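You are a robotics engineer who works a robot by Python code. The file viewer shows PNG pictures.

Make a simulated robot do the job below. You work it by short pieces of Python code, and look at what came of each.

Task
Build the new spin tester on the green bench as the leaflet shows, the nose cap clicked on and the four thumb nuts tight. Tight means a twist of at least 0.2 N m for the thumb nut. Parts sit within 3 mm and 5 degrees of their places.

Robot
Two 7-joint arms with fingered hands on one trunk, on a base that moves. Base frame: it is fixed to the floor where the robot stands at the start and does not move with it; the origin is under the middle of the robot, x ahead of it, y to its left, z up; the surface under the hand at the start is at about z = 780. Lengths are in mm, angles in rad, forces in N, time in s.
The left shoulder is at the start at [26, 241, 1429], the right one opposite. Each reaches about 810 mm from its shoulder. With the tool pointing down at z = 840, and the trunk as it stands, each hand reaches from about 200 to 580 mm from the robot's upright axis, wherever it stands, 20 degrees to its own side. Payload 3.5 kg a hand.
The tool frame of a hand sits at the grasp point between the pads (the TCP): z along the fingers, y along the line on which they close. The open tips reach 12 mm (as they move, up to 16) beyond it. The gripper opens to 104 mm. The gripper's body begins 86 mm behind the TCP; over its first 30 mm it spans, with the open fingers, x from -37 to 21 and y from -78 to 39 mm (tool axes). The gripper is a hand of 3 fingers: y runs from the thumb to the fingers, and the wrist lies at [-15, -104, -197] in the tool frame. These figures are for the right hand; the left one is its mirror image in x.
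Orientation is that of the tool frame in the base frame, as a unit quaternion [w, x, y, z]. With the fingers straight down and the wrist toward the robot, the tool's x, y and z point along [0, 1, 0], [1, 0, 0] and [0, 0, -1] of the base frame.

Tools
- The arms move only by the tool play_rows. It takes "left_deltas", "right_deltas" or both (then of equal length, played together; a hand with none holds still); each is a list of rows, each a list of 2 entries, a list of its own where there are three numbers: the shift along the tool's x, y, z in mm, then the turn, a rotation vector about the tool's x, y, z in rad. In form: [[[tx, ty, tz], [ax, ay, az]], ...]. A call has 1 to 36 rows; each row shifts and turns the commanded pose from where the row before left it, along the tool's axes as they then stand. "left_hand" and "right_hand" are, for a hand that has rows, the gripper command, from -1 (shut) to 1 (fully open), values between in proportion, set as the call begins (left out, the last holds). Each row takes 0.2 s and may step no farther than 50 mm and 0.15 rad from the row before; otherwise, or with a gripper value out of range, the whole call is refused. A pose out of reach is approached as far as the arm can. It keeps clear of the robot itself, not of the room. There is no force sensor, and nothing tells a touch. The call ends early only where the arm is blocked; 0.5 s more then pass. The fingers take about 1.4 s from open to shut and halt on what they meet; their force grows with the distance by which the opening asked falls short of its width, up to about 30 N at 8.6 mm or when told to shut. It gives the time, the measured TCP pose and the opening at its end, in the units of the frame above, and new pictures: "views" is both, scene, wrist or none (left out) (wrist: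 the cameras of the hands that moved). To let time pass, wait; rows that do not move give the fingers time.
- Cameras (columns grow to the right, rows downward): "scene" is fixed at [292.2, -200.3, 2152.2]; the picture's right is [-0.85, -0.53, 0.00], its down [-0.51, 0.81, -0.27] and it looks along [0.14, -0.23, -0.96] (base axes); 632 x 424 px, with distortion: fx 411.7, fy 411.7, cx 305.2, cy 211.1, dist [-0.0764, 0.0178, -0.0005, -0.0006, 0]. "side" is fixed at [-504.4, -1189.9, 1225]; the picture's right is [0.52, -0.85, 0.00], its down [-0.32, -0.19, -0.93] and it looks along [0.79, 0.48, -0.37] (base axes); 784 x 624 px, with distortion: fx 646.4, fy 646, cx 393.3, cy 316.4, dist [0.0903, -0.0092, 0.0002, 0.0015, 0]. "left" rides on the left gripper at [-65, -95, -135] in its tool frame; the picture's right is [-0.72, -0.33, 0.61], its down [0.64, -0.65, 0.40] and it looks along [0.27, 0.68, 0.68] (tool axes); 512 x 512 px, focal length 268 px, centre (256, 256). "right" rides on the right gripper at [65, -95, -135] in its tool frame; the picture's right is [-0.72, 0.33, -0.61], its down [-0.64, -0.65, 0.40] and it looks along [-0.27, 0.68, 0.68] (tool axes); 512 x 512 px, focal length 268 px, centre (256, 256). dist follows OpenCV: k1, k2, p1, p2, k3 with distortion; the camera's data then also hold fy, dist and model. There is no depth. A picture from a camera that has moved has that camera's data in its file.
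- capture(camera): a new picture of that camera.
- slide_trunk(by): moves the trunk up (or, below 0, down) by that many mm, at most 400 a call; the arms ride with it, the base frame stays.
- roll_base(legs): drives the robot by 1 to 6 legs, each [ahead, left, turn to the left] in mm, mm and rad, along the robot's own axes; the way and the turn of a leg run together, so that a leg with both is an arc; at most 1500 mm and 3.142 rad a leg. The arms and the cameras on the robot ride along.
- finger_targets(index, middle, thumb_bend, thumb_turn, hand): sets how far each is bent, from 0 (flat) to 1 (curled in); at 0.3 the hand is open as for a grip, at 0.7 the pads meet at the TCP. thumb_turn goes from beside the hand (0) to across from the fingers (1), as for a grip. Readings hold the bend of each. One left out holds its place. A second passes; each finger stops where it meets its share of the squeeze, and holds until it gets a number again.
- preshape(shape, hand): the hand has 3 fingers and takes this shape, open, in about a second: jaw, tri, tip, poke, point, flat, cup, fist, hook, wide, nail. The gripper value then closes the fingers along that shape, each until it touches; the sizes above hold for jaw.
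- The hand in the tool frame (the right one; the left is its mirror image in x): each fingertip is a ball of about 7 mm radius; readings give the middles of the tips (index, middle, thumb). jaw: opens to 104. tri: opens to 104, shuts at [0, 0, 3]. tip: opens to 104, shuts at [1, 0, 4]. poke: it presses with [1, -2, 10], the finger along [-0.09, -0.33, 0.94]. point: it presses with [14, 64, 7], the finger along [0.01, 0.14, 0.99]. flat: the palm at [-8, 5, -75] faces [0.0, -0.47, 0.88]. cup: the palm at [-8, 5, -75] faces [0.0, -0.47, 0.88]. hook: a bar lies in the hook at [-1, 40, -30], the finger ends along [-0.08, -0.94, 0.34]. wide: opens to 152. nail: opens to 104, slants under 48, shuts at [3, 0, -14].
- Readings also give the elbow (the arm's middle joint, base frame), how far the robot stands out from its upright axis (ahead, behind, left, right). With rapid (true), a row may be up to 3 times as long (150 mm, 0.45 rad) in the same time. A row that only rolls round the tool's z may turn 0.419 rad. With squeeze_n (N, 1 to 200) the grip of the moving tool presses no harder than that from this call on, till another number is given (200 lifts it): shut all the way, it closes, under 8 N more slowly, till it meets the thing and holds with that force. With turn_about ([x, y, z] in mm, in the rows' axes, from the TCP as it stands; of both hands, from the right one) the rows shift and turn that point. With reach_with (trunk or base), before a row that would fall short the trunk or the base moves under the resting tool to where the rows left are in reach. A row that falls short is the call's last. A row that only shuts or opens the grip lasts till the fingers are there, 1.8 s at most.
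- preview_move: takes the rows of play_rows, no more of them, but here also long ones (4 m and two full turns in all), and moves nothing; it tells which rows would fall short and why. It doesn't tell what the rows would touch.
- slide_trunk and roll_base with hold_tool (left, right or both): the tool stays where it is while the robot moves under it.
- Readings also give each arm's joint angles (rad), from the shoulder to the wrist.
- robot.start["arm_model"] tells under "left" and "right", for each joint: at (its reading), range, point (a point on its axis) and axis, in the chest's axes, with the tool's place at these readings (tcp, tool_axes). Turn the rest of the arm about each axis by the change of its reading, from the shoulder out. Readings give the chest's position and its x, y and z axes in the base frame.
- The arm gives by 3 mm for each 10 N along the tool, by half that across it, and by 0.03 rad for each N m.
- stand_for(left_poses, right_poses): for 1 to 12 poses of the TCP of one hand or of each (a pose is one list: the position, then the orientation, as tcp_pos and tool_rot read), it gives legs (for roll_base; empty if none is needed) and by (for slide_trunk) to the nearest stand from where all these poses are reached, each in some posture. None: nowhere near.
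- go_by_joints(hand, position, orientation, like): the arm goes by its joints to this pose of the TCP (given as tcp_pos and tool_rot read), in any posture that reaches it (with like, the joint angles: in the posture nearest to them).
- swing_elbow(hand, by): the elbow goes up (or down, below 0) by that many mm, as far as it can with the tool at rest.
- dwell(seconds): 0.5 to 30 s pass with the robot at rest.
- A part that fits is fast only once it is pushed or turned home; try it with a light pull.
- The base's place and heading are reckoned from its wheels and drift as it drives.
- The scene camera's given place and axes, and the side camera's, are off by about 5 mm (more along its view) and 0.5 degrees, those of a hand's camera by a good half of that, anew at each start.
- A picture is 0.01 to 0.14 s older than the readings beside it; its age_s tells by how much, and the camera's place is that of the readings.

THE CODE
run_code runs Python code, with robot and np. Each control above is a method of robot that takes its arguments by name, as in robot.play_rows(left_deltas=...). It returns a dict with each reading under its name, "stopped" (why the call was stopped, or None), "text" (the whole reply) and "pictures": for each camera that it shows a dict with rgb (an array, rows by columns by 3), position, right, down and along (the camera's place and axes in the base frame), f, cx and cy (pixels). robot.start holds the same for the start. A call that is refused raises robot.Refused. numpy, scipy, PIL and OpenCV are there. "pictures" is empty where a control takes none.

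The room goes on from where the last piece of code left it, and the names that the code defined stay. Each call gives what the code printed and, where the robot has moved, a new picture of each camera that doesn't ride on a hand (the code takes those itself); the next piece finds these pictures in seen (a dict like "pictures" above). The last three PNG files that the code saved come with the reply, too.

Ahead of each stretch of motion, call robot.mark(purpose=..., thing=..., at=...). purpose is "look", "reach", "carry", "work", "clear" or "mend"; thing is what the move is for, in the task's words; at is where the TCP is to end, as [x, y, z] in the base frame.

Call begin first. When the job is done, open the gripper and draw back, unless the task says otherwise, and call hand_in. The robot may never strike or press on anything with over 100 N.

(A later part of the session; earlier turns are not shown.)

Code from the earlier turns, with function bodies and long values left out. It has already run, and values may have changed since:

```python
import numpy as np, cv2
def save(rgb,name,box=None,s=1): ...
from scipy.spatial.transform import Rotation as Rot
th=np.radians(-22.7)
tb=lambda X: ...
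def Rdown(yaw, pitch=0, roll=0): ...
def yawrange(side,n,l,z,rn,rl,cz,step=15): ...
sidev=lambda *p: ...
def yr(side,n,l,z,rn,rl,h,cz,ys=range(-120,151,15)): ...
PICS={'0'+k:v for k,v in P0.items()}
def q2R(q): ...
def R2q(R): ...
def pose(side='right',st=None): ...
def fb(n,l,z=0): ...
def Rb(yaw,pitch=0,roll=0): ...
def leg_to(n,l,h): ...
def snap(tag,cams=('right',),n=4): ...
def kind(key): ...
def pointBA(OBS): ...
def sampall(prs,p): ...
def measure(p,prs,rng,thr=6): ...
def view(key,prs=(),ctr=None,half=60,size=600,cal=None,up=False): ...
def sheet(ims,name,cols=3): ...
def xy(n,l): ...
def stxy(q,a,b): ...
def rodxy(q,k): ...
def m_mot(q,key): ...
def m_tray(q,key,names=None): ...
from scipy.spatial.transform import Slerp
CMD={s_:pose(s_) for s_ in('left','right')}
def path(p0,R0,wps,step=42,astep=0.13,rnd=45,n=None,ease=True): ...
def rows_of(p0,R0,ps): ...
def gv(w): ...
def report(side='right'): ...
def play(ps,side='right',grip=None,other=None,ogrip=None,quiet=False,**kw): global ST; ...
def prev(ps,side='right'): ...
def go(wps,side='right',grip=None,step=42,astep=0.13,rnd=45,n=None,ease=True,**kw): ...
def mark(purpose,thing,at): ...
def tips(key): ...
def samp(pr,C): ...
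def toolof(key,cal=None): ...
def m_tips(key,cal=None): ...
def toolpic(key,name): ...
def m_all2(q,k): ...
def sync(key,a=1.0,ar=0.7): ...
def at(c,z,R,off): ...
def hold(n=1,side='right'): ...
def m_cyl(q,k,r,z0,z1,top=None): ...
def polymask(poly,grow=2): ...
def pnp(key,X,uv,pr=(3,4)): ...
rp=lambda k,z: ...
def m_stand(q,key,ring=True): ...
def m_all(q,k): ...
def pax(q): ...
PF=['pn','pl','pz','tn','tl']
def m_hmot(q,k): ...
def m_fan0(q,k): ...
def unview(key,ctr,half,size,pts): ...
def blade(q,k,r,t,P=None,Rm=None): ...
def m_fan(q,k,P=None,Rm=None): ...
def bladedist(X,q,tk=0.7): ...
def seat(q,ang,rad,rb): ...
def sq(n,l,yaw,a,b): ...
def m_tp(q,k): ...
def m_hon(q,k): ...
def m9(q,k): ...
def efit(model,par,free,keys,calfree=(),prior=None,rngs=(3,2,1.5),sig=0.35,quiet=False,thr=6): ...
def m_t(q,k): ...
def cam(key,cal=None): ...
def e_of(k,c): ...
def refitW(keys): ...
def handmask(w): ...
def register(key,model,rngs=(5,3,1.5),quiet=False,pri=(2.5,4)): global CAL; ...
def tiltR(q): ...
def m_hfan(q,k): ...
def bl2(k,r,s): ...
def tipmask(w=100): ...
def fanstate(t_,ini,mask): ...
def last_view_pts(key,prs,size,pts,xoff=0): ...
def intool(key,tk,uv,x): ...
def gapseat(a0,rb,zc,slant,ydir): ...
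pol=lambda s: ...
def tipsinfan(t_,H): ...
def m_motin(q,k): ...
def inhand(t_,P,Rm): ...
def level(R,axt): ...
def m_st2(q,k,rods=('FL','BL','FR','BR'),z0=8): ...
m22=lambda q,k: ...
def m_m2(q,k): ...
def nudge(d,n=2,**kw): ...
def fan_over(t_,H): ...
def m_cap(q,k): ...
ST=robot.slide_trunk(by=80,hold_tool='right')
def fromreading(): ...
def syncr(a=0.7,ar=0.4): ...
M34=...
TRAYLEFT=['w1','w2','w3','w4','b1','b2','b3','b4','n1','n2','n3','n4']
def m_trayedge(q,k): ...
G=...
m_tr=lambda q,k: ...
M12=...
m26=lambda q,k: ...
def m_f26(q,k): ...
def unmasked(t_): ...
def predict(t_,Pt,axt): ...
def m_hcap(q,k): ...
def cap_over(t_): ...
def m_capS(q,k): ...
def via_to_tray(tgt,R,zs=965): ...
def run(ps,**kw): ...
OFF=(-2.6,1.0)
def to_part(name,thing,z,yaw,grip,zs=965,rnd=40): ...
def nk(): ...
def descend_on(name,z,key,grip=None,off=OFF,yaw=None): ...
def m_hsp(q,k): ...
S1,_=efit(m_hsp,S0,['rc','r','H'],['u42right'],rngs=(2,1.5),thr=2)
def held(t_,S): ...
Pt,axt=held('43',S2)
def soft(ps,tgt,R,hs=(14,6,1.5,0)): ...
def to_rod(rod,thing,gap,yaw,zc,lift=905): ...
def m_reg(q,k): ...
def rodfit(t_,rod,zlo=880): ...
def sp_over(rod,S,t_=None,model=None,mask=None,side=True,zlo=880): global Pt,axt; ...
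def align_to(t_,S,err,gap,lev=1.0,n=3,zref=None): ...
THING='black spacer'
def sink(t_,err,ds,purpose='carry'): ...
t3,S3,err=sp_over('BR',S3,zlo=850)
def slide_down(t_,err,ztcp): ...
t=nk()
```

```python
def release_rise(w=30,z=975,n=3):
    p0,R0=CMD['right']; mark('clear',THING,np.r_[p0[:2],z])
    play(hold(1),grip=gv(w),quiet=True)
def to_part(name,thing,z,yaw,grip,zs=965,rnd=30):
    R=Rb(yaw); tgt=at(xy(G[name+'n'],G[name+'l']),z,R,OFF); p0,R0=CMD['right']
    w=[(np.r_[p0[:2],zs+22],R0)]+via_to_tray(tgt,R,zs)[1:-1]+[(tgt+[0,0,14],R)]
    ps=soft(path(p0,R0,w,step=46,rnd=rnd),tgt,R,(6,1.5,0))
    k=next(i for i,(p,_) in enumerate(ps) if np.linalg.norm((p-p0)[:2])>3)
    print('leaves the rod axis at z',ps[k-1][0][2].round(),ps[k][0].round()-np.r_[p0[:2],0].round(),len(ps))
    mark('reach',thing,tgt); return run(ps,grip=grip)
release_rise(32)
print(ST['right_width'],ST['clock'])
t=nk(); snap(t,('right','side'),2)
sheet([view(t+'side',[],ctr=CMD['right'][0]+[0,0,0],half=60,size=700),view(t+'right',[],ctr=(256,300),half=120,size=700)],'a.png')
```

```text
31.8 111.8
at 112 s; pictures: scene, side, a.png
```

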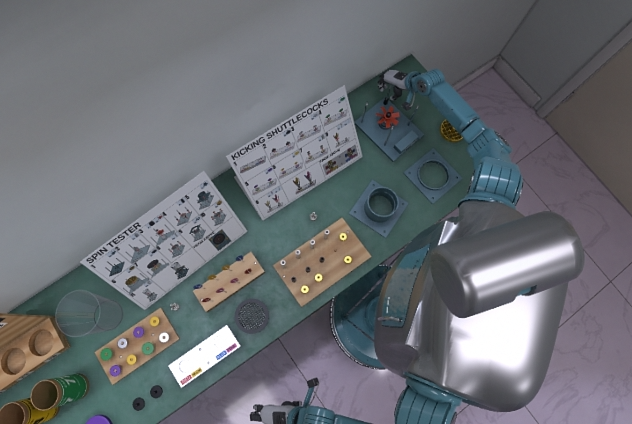

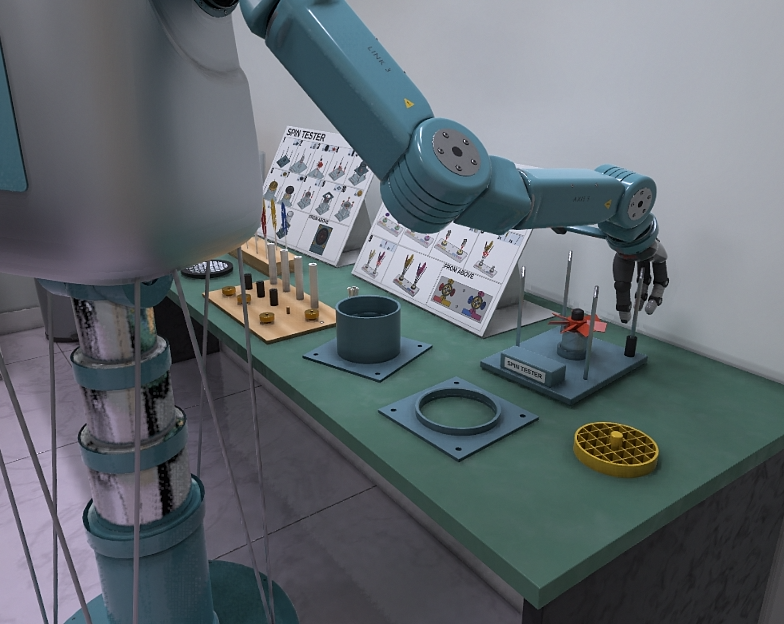

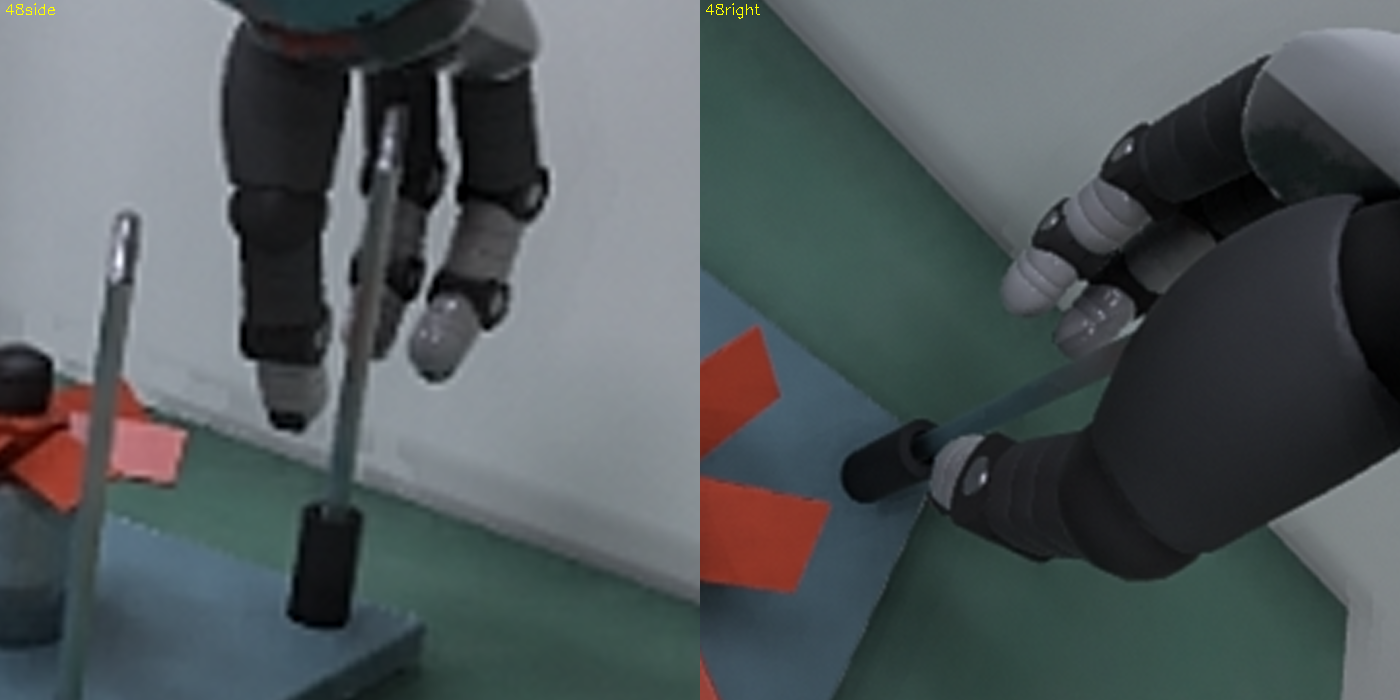

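```python
syncr(0.7,0.4)
to_part('b3','black spacer',836,65,gv(32))
def tray_look(name,mask=None):
    t=nk(); snap(t,('right',),3); PICS[t+'right']['mask']=M34 if mask is None else mask
    register(t+'right',m_tr,rngs=(5,3,1.5))
    T,R=toolof(t+'right'); c=np.r_[xy(G[name+'n'],G[name+'l']),T[2]]
    print('part in tool',R.T@(c-T),'tilt',tb(R[:,2])*1000)
    save(view(t+'right',m_tr(G,t+'right'),ctr=(256,256),half=256,size=1024),'a.png'); return t
t=tray_look('b3')
```

```text
leaves the rod axis at z 938.0 [ -1.   8. 980.] 22
right t=116.5 at [ 492.89 -242.04  834.6 ] yaw 64.8 meas-cmd [ 6.33  2.23 -1.4 ] rot [ 0.08  4.   -3.52] w=32.3 q=[-0.007, 0.208, -0.66, 1.894, 0.042, -1.075, 0.145] chest z 1321.3 stopped=None

    49right 325/500 med 0.20;
e [-0.61 -0.3   1.55  0.08 -0.98  2.53] tcp [ 490.6  -241.69  837.05]
part in tool [-0.03 -3.05  0.  ] tilt [   -0.9     -1.06 -1000.  ]
at 117 s; pictures: scene, side, a.png
```

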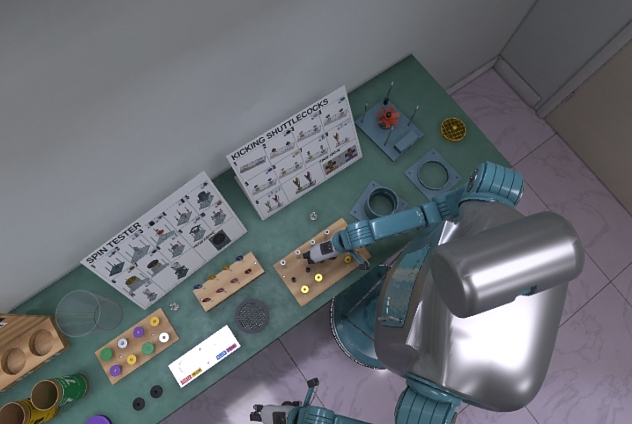

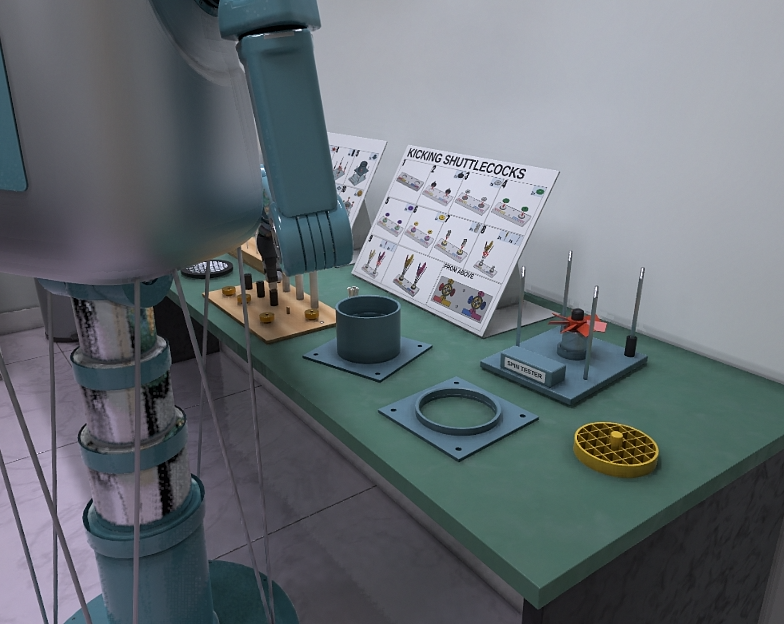

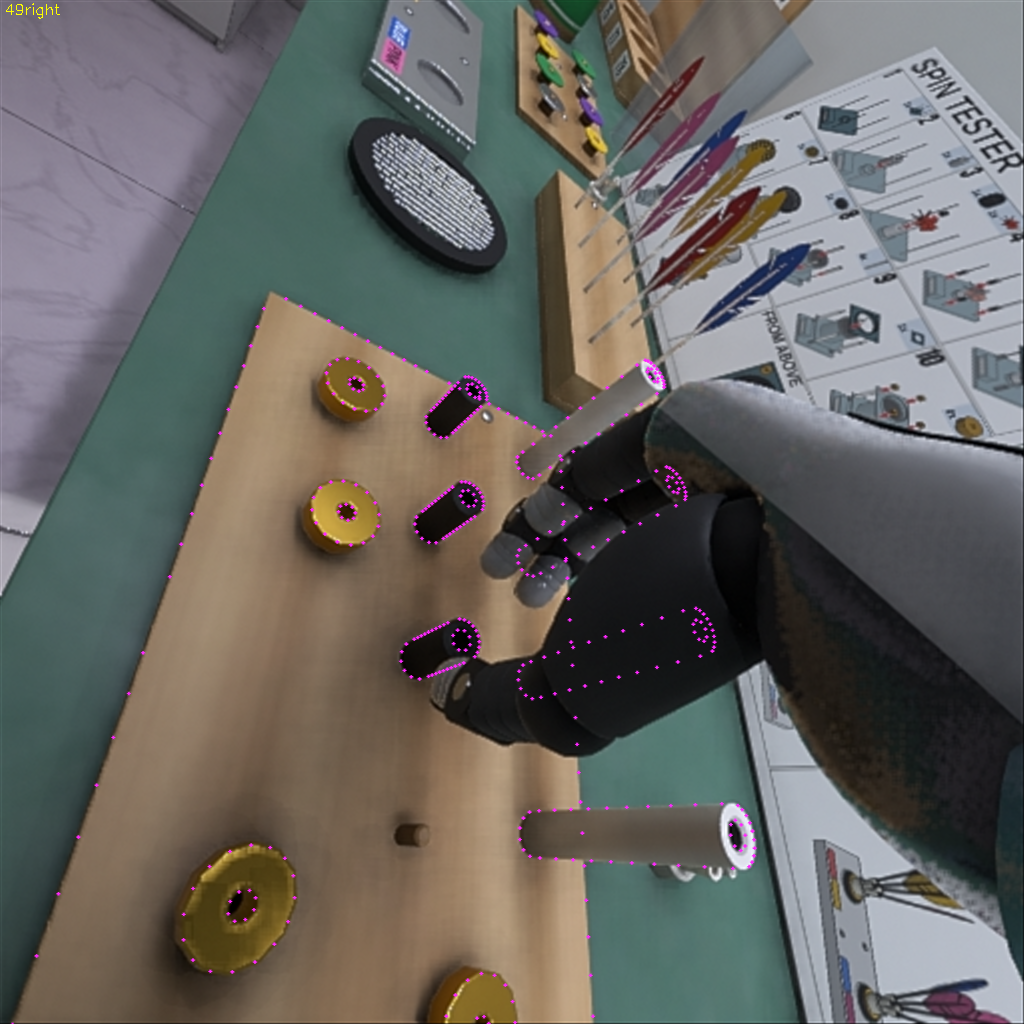

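```python
def descend_on(name,z,key,grip=None,off=OFF,yaw=None):
    sync(key,1,0.7); p0,R0=CMD['right']
    R=Rb(yaw) if yaw is not None else Rb(np.degrees(np.arctan2(R0[1,1],R0[0,1])-th))
    tgt=at(xy(G[name+'n'],G[name+'l']),z-0.5,R,off); h=p0[2]-tgt[2]; d=np.r_[(p0-tgt)[:2],0]
    mark('reach',THING,tgt)
    play([(tgt+[0,0,h*f]+d*g,R) for f,g in((0.75,0.35),(0.42,0),(0.14,0),(0,0))],grip=grip,quiet=True)
descend_on('b3',816.5,t+'right')
t=tray_look('b3')
```

```text
50right 312/500 med 0.22;
e [ 0.19 -1.19  0.46  0.9  -3.35 -0.8 ] tcp [ 485.29 -243.8   817.17]
part in tool [-3.94  1.12  0.  ] tilt [    0.33     0.56 -1000.  ]
at 118 s; pictures: scene, side, a.png
```

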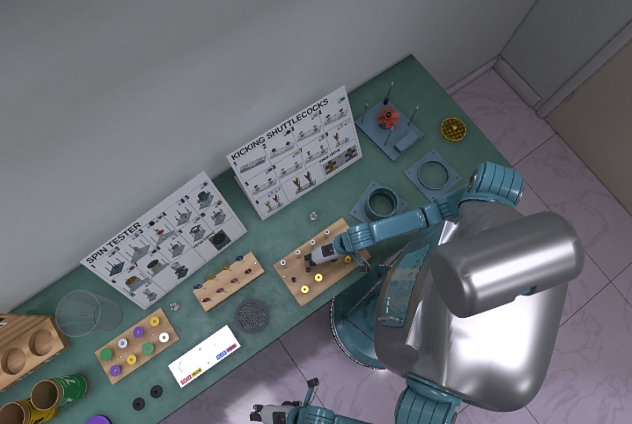

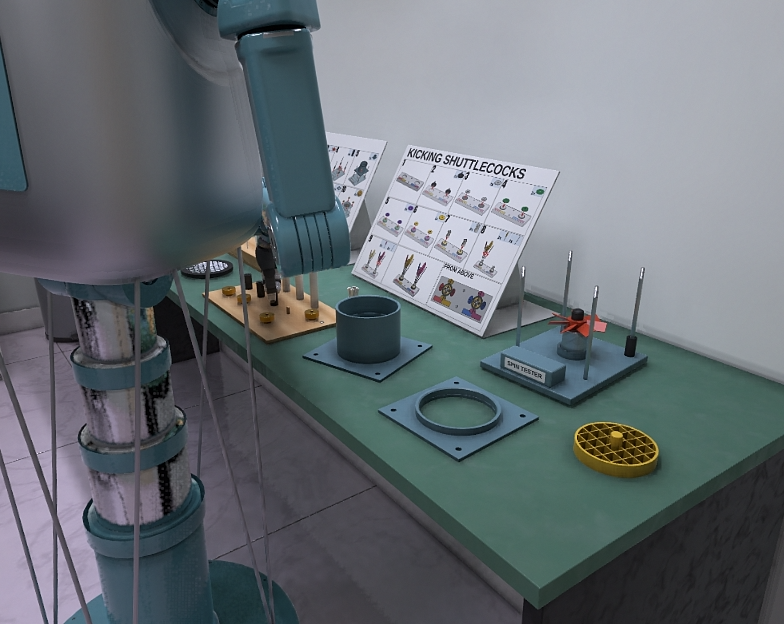

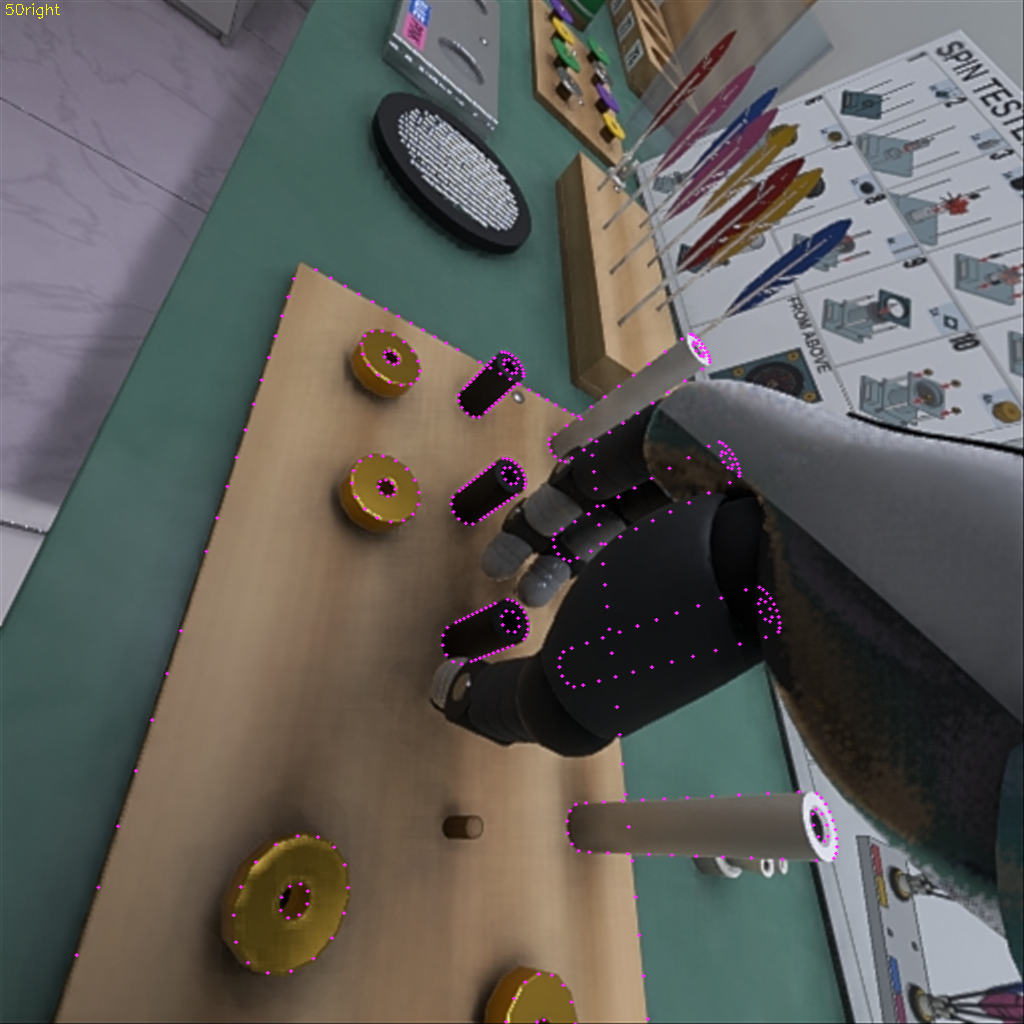

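```python
def close_on(name,t_,sq_=4,off=OFF):
    sync(t_+'right',1,0.7); p0,R0=CMD['right']; tgt=at(xy(G[name+'n'],G[name+'l']),p0[2],R0,off)
    d=tgt-p0; tgt=p0+d*0.75
    ps=[(tgt,R0)]*2 if np.linalg.norm(d)>0.8 else hold(1)
    play(ps,grip=-1,squeeze_n=sq_)
    print(ST['right_fingertips'])
close_on('b3',t)
t=nk(); snap(t,('right',),3); PICS[t+'right']['mask']=M12
TRAYLEFT.remove('b3'); register(t+'right',m_tr,rngs=(4,2,1.5))
S=dict(S1,pn=G['b3n'],pl=G['b3l'],pz=G['yz'],tn=0,tl=0)
S,_=efit(m_hsp,S,PF,[unmasked(t)],rngs=(3,2,1.5),thr=2.5,prior=dict(pz=(G['yz'],.5),pn=(G['b3n'],.6),pl=(G['b3l'],.6),tn=(0,40),tl=(0,40)))
Pt,axt=held(t,S); print(Pt,axt)
P,ax=pax(S); save(view('u'+t+'right',m_hsp(S,'right'),ctr=P+ax*12,half=45,size=700),'a.png')
```

```text
right t=118.5 at [ 488.09 -245.35  814.9 ] yaw 64.8 meas-cmd [ 1.85 -1.2  -2.26] rot [-0.3   4.23 -1.25] w=14.9 q=[-0.026, 0.208, -0.667, 1.838, 0.026, -1.004, 0.148] chest z 1321.3 stopped=None
[[5.6, 13.5, 3.9], [-10.9, 14.9, 3.1], [0.2, -14.8, 3.6]]

    51right 281/456 med 0.20;
e [ 0.11  0.9   1.24  0.99 -3.34  0.49] tcp [ 486.05 -244.34  817.26]
pn=488.98(0.29)  pl=-244.42(0.26)  pz=790.80(0.44)  tn=11.66(10.97)  tl=4.76(11.16)
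    u51right 40/40 med 0.08;
[-2.7   1.17 26.46] [-0.01  0.01 -1.  ]
at 119 s; pictures: scene, side, a.png
```

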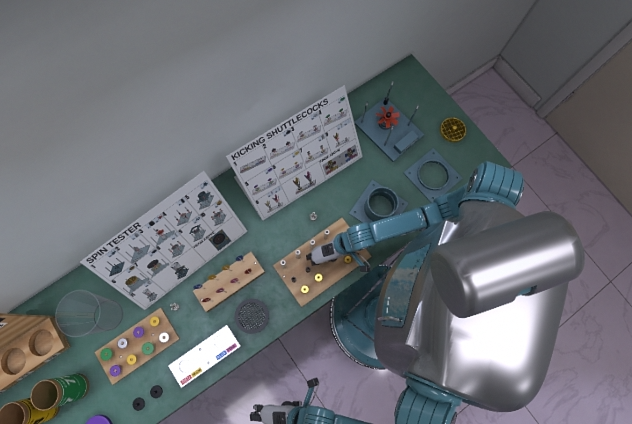

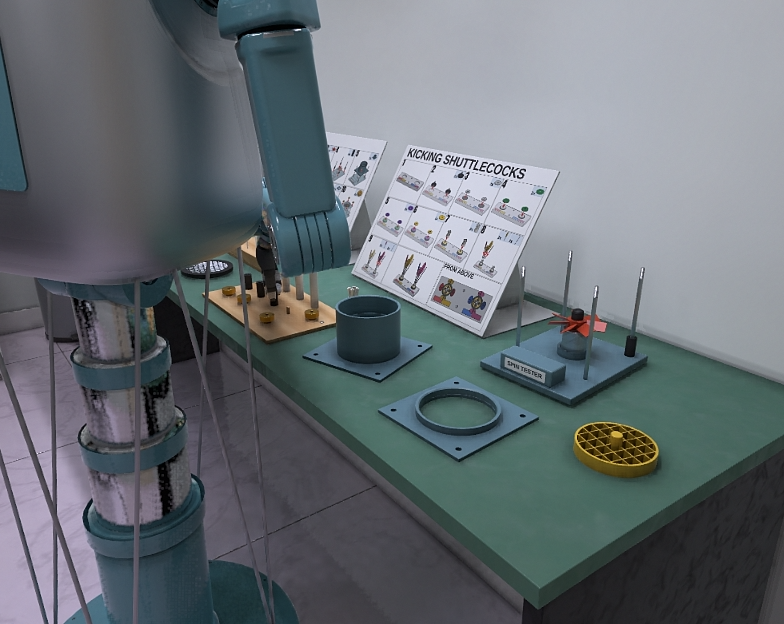

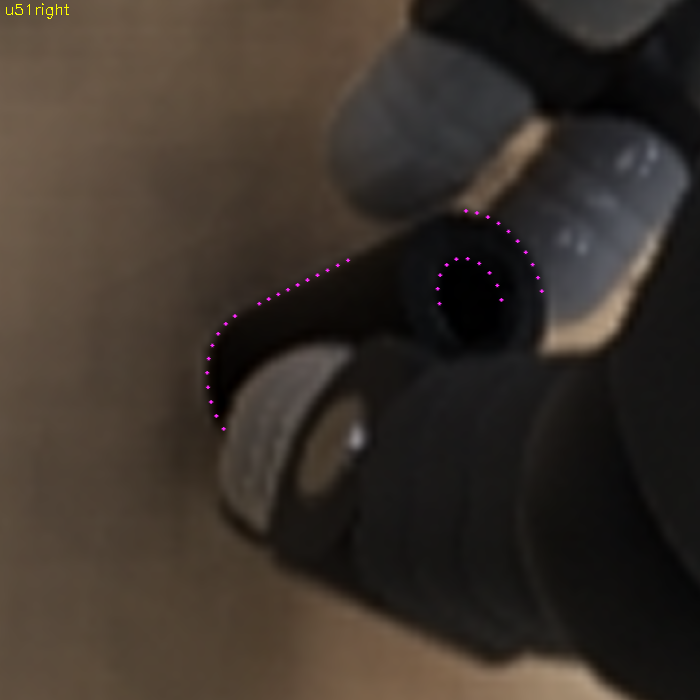

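```python
def grip_fit(name,S0,model=m_hsp,mask=M12):
    global Pt,axt
    t=nk(); snap(t,('right',),3); PICS[t+'right']['mask']=mask
    if name in TRAYLEFT: TRAYLEFT.remove(name)
    register(t+'right',m_tr,rngs=(4,2,1.5))
    S=dict(S0,pn=G[name+'n'],pl=G[name+'l'],pz=G['yz'],tn=0,tl=0)
    S,_=efit(model,S,PF,[unmasked(t)],rngs=(3,2,1.5),thr=2.5,prior=dict(pz=(G['yz'],.5),pn=(G[name+'n'],.6),pl=(G[name+'l'],.6),tn=(0,40),tl=(0,40)))
    Pt,axt=held(t,S); print(Pt,axt)
    P,ax=pax(S); save(view('u'+t+'right',model(S,'right'),ctr=P+ax*(S['H']*.5),half=max(45,S['H']*.8),size=700),'a.png'); return t,S
t,S=grip_fit('b3',S1)
```

```text
52right 282/456 med 0.22;
e [ 0.1   0.87  1.26  1.18 -3.46  0.51] tcp [ 486.06 -244.35  817.26]
pn=489.35(0.29)  pl=-244.17(0.25)  pz=790.97(0.43)  tn=10.26(10.93)  tl=8.04(11.16)
    u52right 40/40 med 0.05;
[-2.91  1.57 26.29] [-0.01  0.01 -1.  ]
at 119 s; pictures: a.png
```

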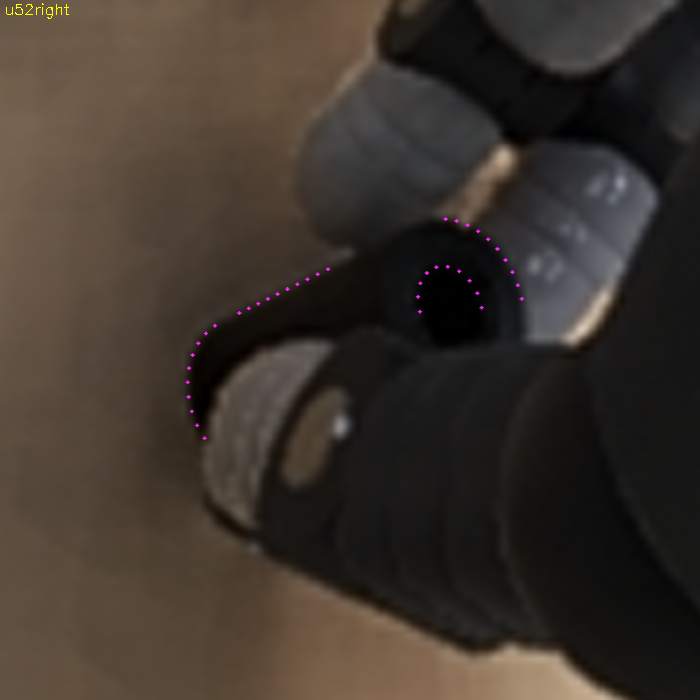

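```python
RZ0=dict(FL=0,BL=0,FR=0,BR=30)
def m_reg(q,k):
    o=[('s',*rodxy(q,r),q['rr'],q['sz']+z+8,q['rz']-20) for r,z in RZ0.items() if q['sz']+z+8<q['rz']-25]
    if kind(k)=='right': o+=[('c',*rodxy(q,r),q['rz'],q['rtr'],(100,260),8) for r in RZ0]+[('c',*rodxy(q,r),q['sz'],q['rr'] if z==0 else 7.1,'near',4) for r,z in RZ0.items()]
    c=[np.r_[stxy(q,a,b),q['sz']] for a,b in((-q['sf'],q['sw']),(q['sb'],q['sw']),(q['sb'],-q['sw']),(-q['sf'],-q['sw']))]
    return o+[('l',c[i],c[i+1]) for i in range(3)]
def to_rod(rod,thing,gap,yaw,zc,lift=905,via=(670,-520),first=(3,9,20)):
    R=level(Rb(yaw),axt); tgt=np.r_[rodxy(G,rod),G['rz']+gap]-R@Pt; p0,R0=CMD['right']
    ps0=[(p0+[0,0,h],R0) for h in first]
    w=[(np.r_[p0[:2],lift],None),(np.r_[(p0+fb(45,-70))[:2],lift+35],Rb(55)),(fb(*via,zc),Rb(28)),(np.r_[tgt[:2],zc+10],R),(tgt+[0,0,22],R)]
    ps=ps0+soft(path(*ps0[-1],w,step=46,rnd=35),tgt,R,(11,4.5,1,0))
    mark('carry',thing,tgt); return run(ps)
sync(t+'right',1,0.7)
to_rod('BL',THING,7,6,1000,915)
t3,S3,err=sp_over('BL',S); print(Pt,axt)
save(view(t3+'right',m_reg(G,t3+'right'),ctr=(256,256),half=256,size=900),'b.png')
```

```text
right t=123.6 at [ 809.05 -657.62  967.  ] yaw 6.0 meas-cmd [ 0.55 -0.62 -4.02] rot [ 0.71 -1.92  0.48] w=5.5 q=[-0.122, 0.689, 0.511, 1.794, 0.586, -1.251, 0.213] chest z 1321.5 stopped=None

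    53right 91/164 med 0.14;
e [-0.54  0.26  0.44  3.2  -0.67  0.88] tcp [ 807.12 -658.35  969.49]
from hand [ 809.24 -661.28  943.25] [  2.74   3.51 999.99]
pn=808.93(0.27)  pl=-662.02(0.15)  pz=943.08(0.28)  tn=-2.52(13.38)  tl=20.48(8.88)
    u53right 40/40 med 0.09;    53side 28/28 med 0.18;
rod BL [ 810.68 -659.85] -> [ 810.73 -659.78]
to go [1.8  2.25] gap 5.3
[-3.61  1.18 26.45] [ 0.01  0.01 -1.  ]
at 124 s; pictures: scene, side, a.png, b.png
```

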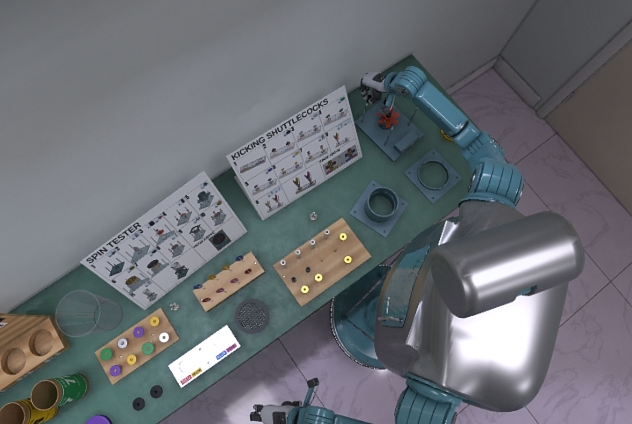

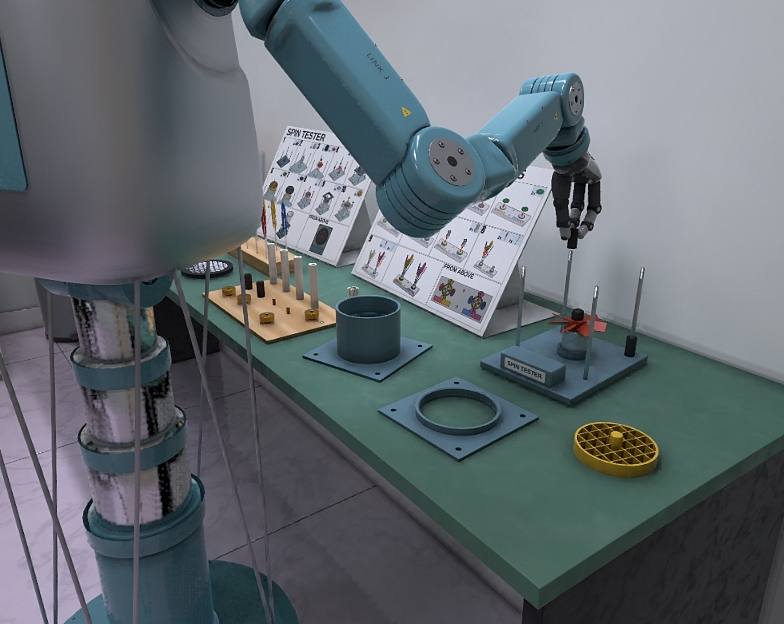

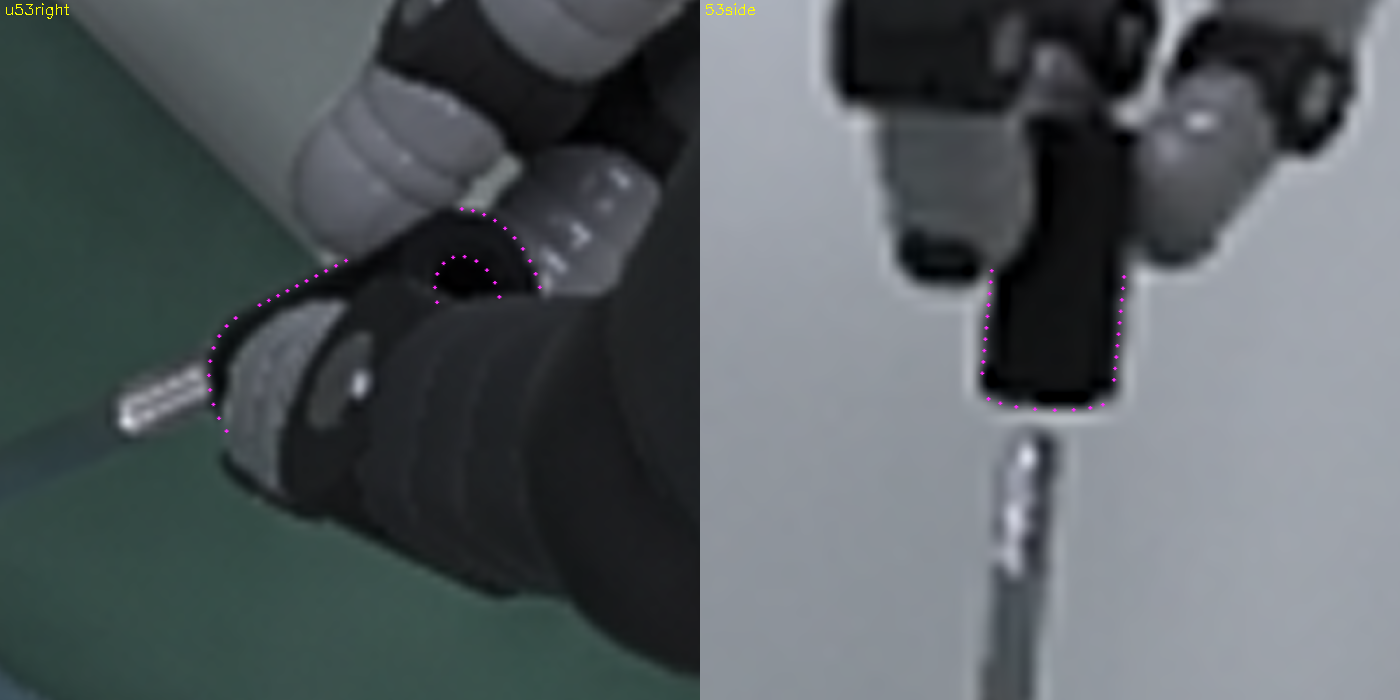

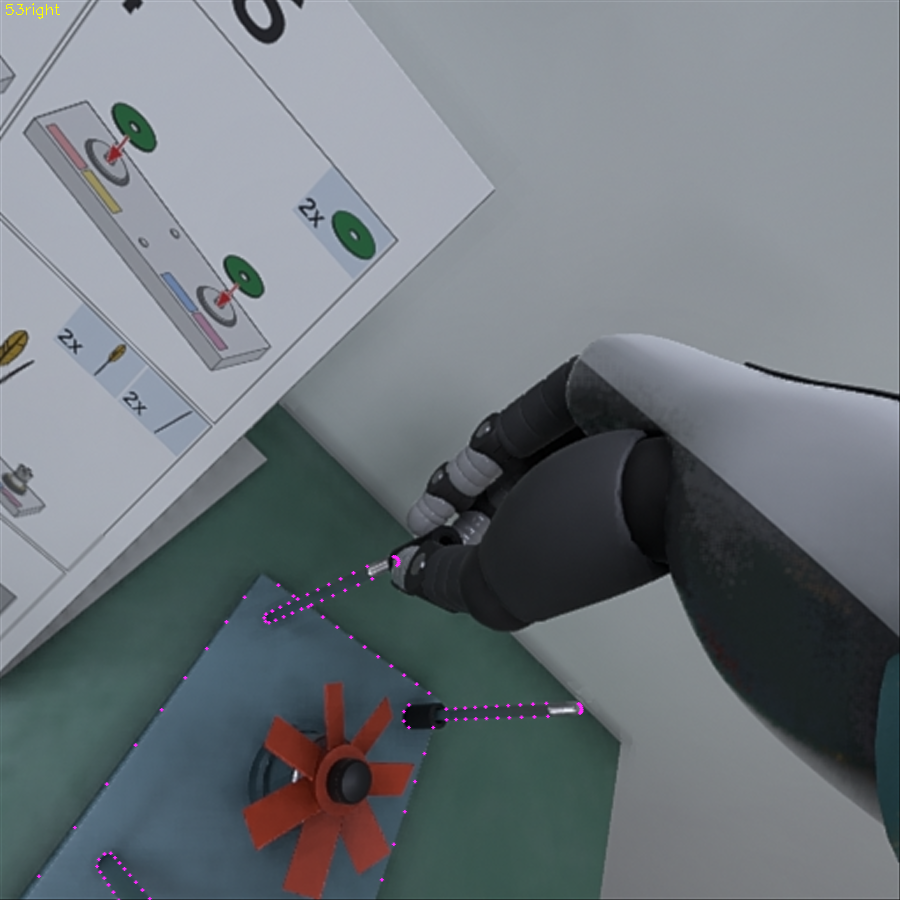

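```python
def thread_on(t_,S,err,depth=12,lev=0.6,k=0.9):
    sync(t_+'right',1,1); p0,R0=CMD['right']; B=p0+R0@Pt
    R1=level(R0,axt); R1=Rot.from_rotvec(lev*Rot.from_matrix(R1@R0.T).as_rotvec()).as_matrix()@R0
    B1=B+k*fb(err[0],err[1]); g=B[2]-G['rz']
    sl=Slerp([0,1],Rot.from_matrix(np.array([R0,R1]))); ps=[]
    for f,z in((0.6,g-(g-2)*.3),(1,g-(g-2)*.7),(1,2),(1,0),(1,-3),(1,-depth*.6),(1,-depth)):
        R=sl(f).as_matrix(); b=B+(B1-B)*f; b[2]=G['rz']+z; ps.append((b-R@Pt,R))
    mark('carry',THING,ps[-1][0]); return play(ps)
thread_on(t3,S3,err)
t3,S3,err=sp_over('BL',S3,zlo=850); print(Pt,axt)
```

```text
right t=125.5 at [ 813.29 -655.31  948.3 ] yaw 6.0 meas-cmd [ 4.51  1.34 -3.92] rot [ 7.35 -3.66 -1.95] w=5.5 q=[-0.115, 0.667, 0.492, 1.745, 0.583, -1.196, 0.195] chest z 1321.5 stopped=None

    54right 78/164 med 0.17;
e [-0.66  0.27 -0.49  1.84  0.38 -0.07] tcp [ 809.88 -656.67  951.59]
from hand [ 811.72 -659.87  925.12] [ -3.5    2.75 999.99]
pn=811.65(0.28)  pl=-659.90(0.15)  pz=925.19(0.30)  tn=-3.79(13.47)  tl=4.39(8.74)
    u54right 40/40 med 0.07;    54side 28/28 med 0.23;
rod BL [ 810.68 -659.85] -> [ 810.62 -659.88]
to go [-1.03  0.02] gap -12.6
[-3.63  1.11 26.39] [ 0.01  0.01 -1.  ]
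at 126 s; pictures: scene, side, a.png
```

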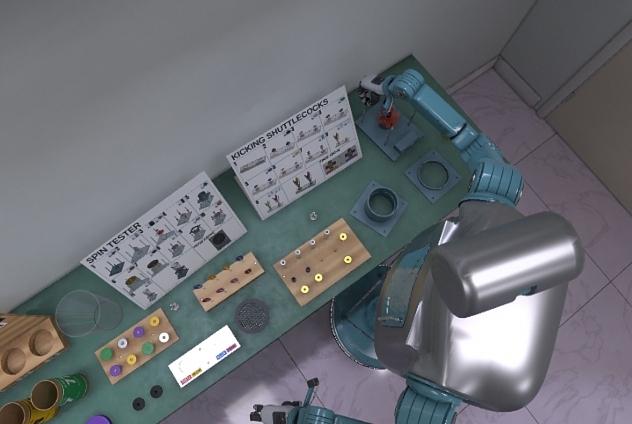

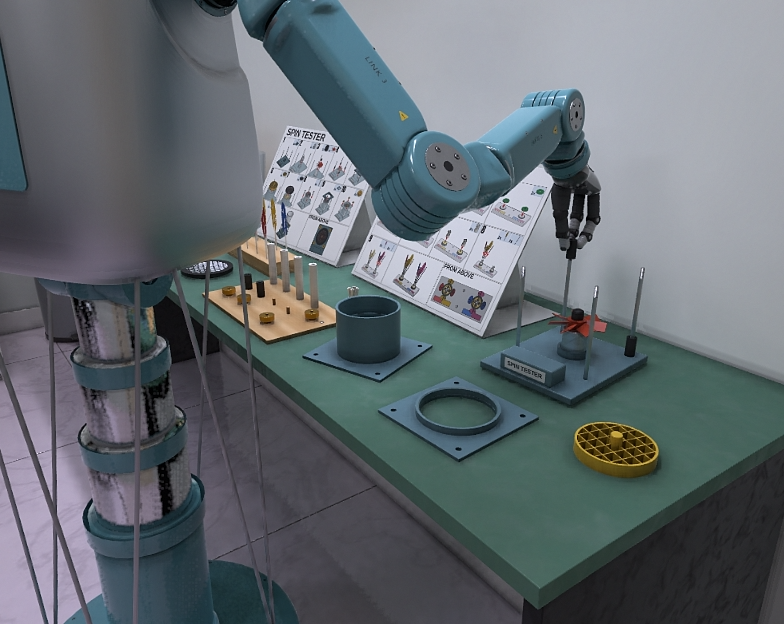

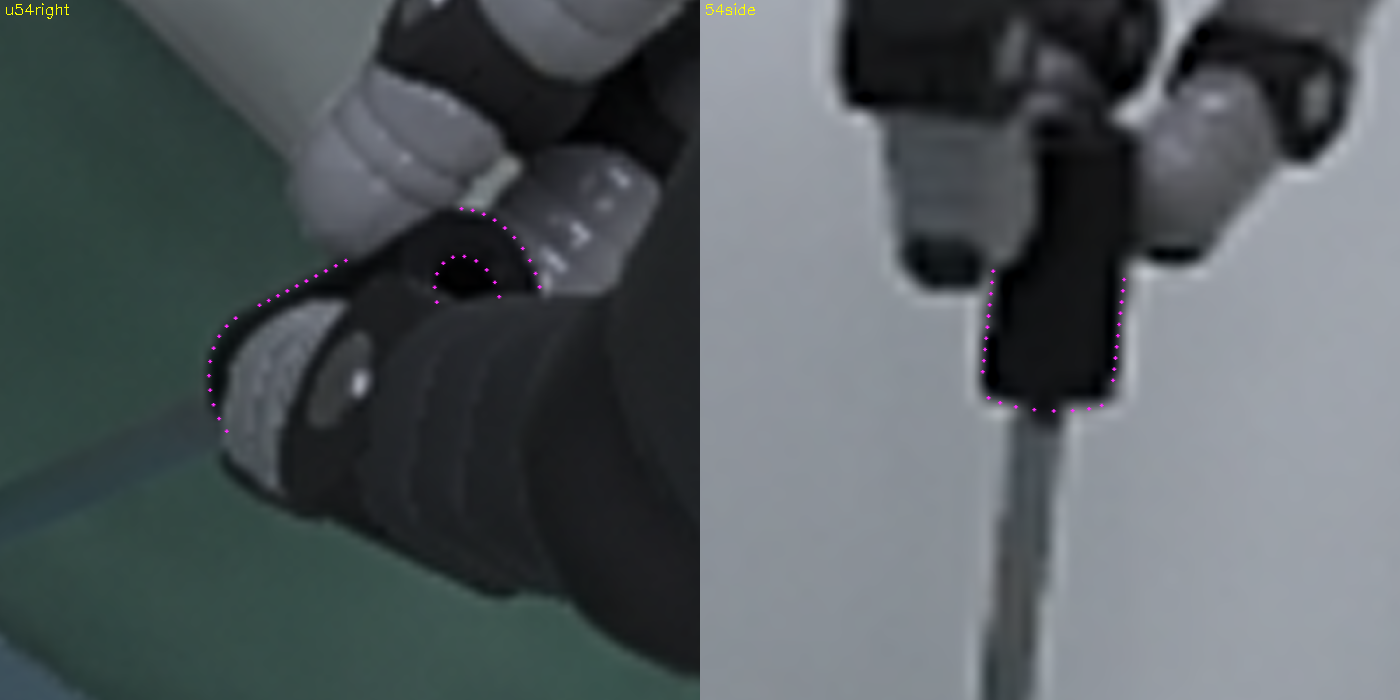

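```python
slide_down(t3,err*0.9,867)
release_rise(32); RZ0['BL']=30
t=nk(); snap(t,('side',),2); im1=view(t+'side',[],ctr=np.r_[rodxy(G,'BL'),840],half=60,size=500); save(im1,'b.png')
syncr(0.7,0.4)
to_part('b2','black spacer',836,65,gv(32))
t=tray_look('b2')
```

```text
right t=127.2 at [ 810.86 -655.46  865.2 ] yaw 6.0 meas-cmd [ 1.9   1.19 -1.8 ] rot [ 1.92 -1.16 -2.51] w=7.2 q=[-0.101, 0.578, 0.408, 1.539, 0.527, -0.96, 0.122] chest z 1321.5 stopped=None
leaves the rod axis at z 934.0 [ -2.   5. 977.] 21
right t=133.5 at [ 492.31 -186.24  834.2 ] yaw 64.8 meas-cmd [ 5.47  1.97 -1.8 ] rot [ 2.   -0.04 -3.52] w=29.2 q=[0.232, 0.195, -0.887, 1.728, 0.035, -1.08, 0.382] chest z 1320.8 stopped=None

    56right 212/456 med 0.19;
e [-0.79  0.14  0.42 -0.29 -0.85  1.53] tcp [ 489.7  -186.85  836.31]
part in tool [-0.59 -1.45  0.  ] tilt [   -0.14    -1.91 -1000.  ]
at 134 s; pictures: scene, side, b.png, a.png
```

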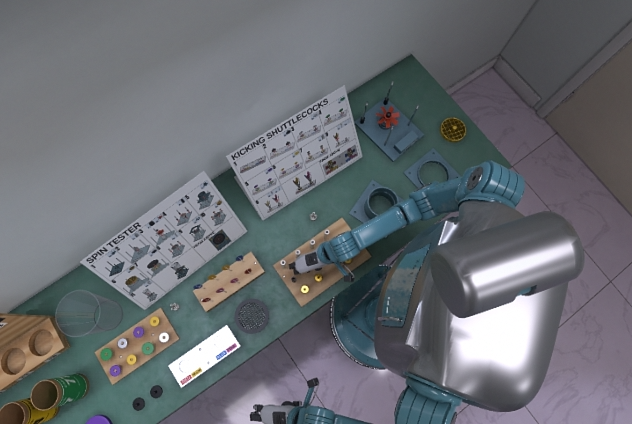

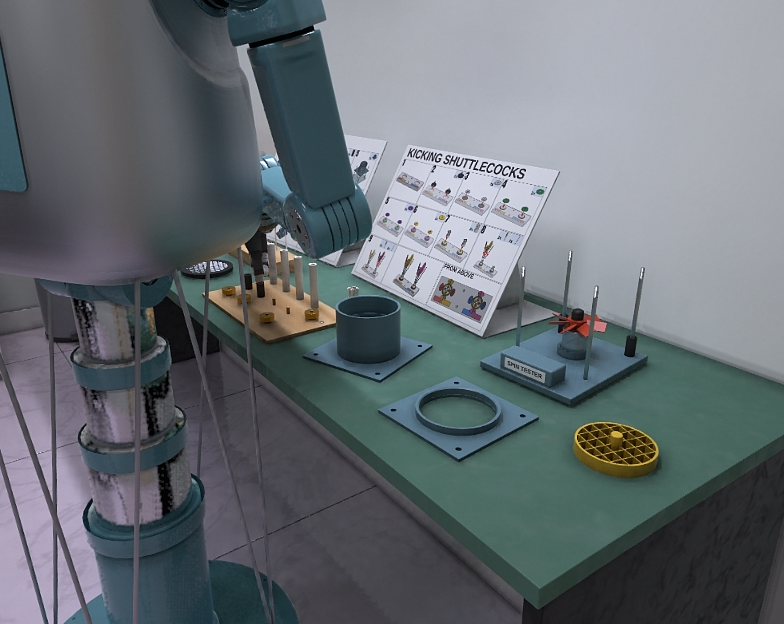

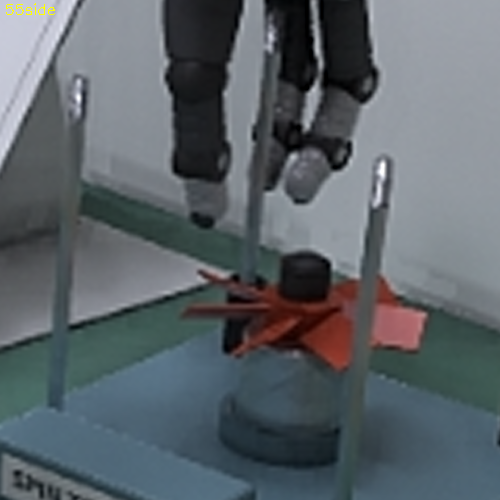

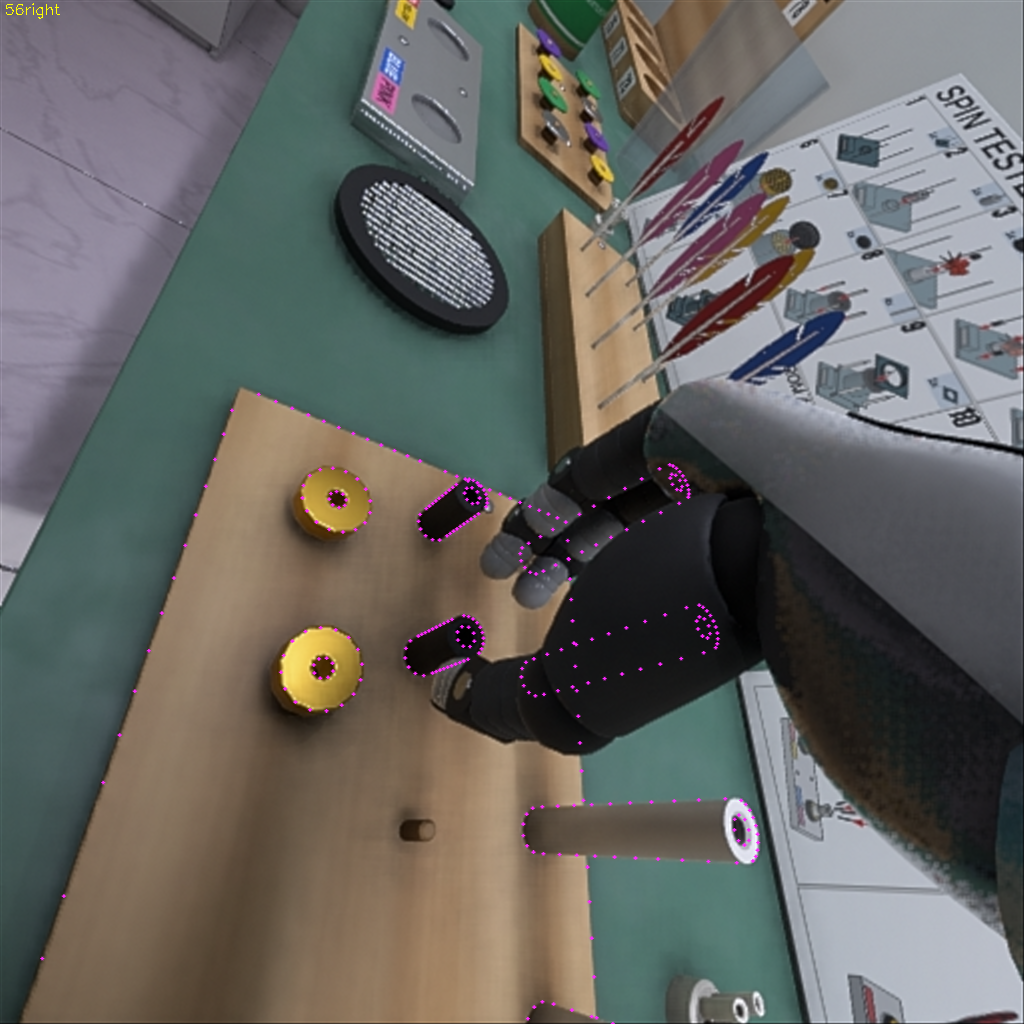

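```python
def close_on(name,t_,sq_=3,off=OFF):
    sync(t_+'right',1,0.7); p0,R0=CMD['right']; tgt=at(xy(G[name+'n'],G[name+'l']),p0[2],R0,off)
    d=tgt-p0
    if np.linalg.norm(d)>0.9: play([(p0+d*0.75,R0)]*4,grip=-1,squeeze_n=sq_)
    else: play(hold(1),grip=-1,squeeze_n=sq_)
    print(ST['right_fingertips'])
descend_on('b2',816.5,t+'right',off=(-1.8,1))
t=tray_look('b2')
T,R=toolof(t+'right'); c=R.T@(np.r_[xy(G['b2n'],G['b2l']),T[2]]-T)
assert np.linalg.norm(c[:2]-OFF)<3
close_on('b2',t)
```

```text
57right 201/456 med 0.22;
e [-0.01  0.05 -0.03  0.38 -1.87  0.64] tcp [ 486.51 -188.42  815.92]
part in tool [-2.81  1.33  0.  ] tilt [    0.86    -1.96 -1000.  ]
right t=136.2 at [ 489.87 -188.45  813.3 ] yaw 64.8 meas-cmd [ 3.36 -0.03 -2.62] rot [ 1.41  2.6  -1.33] w=3.8 q=[0.215, 0.188, -0.894, 1.667, 0.014, -1.014, 0.389] chest z 1320.0 stopped=None
[[5.5, 11.6, 3.9], [-10.3, 11.1, 4.9], [-0.6, -11.0, 3.7]]
at 136 s; pictures: scene, side, a.png
```

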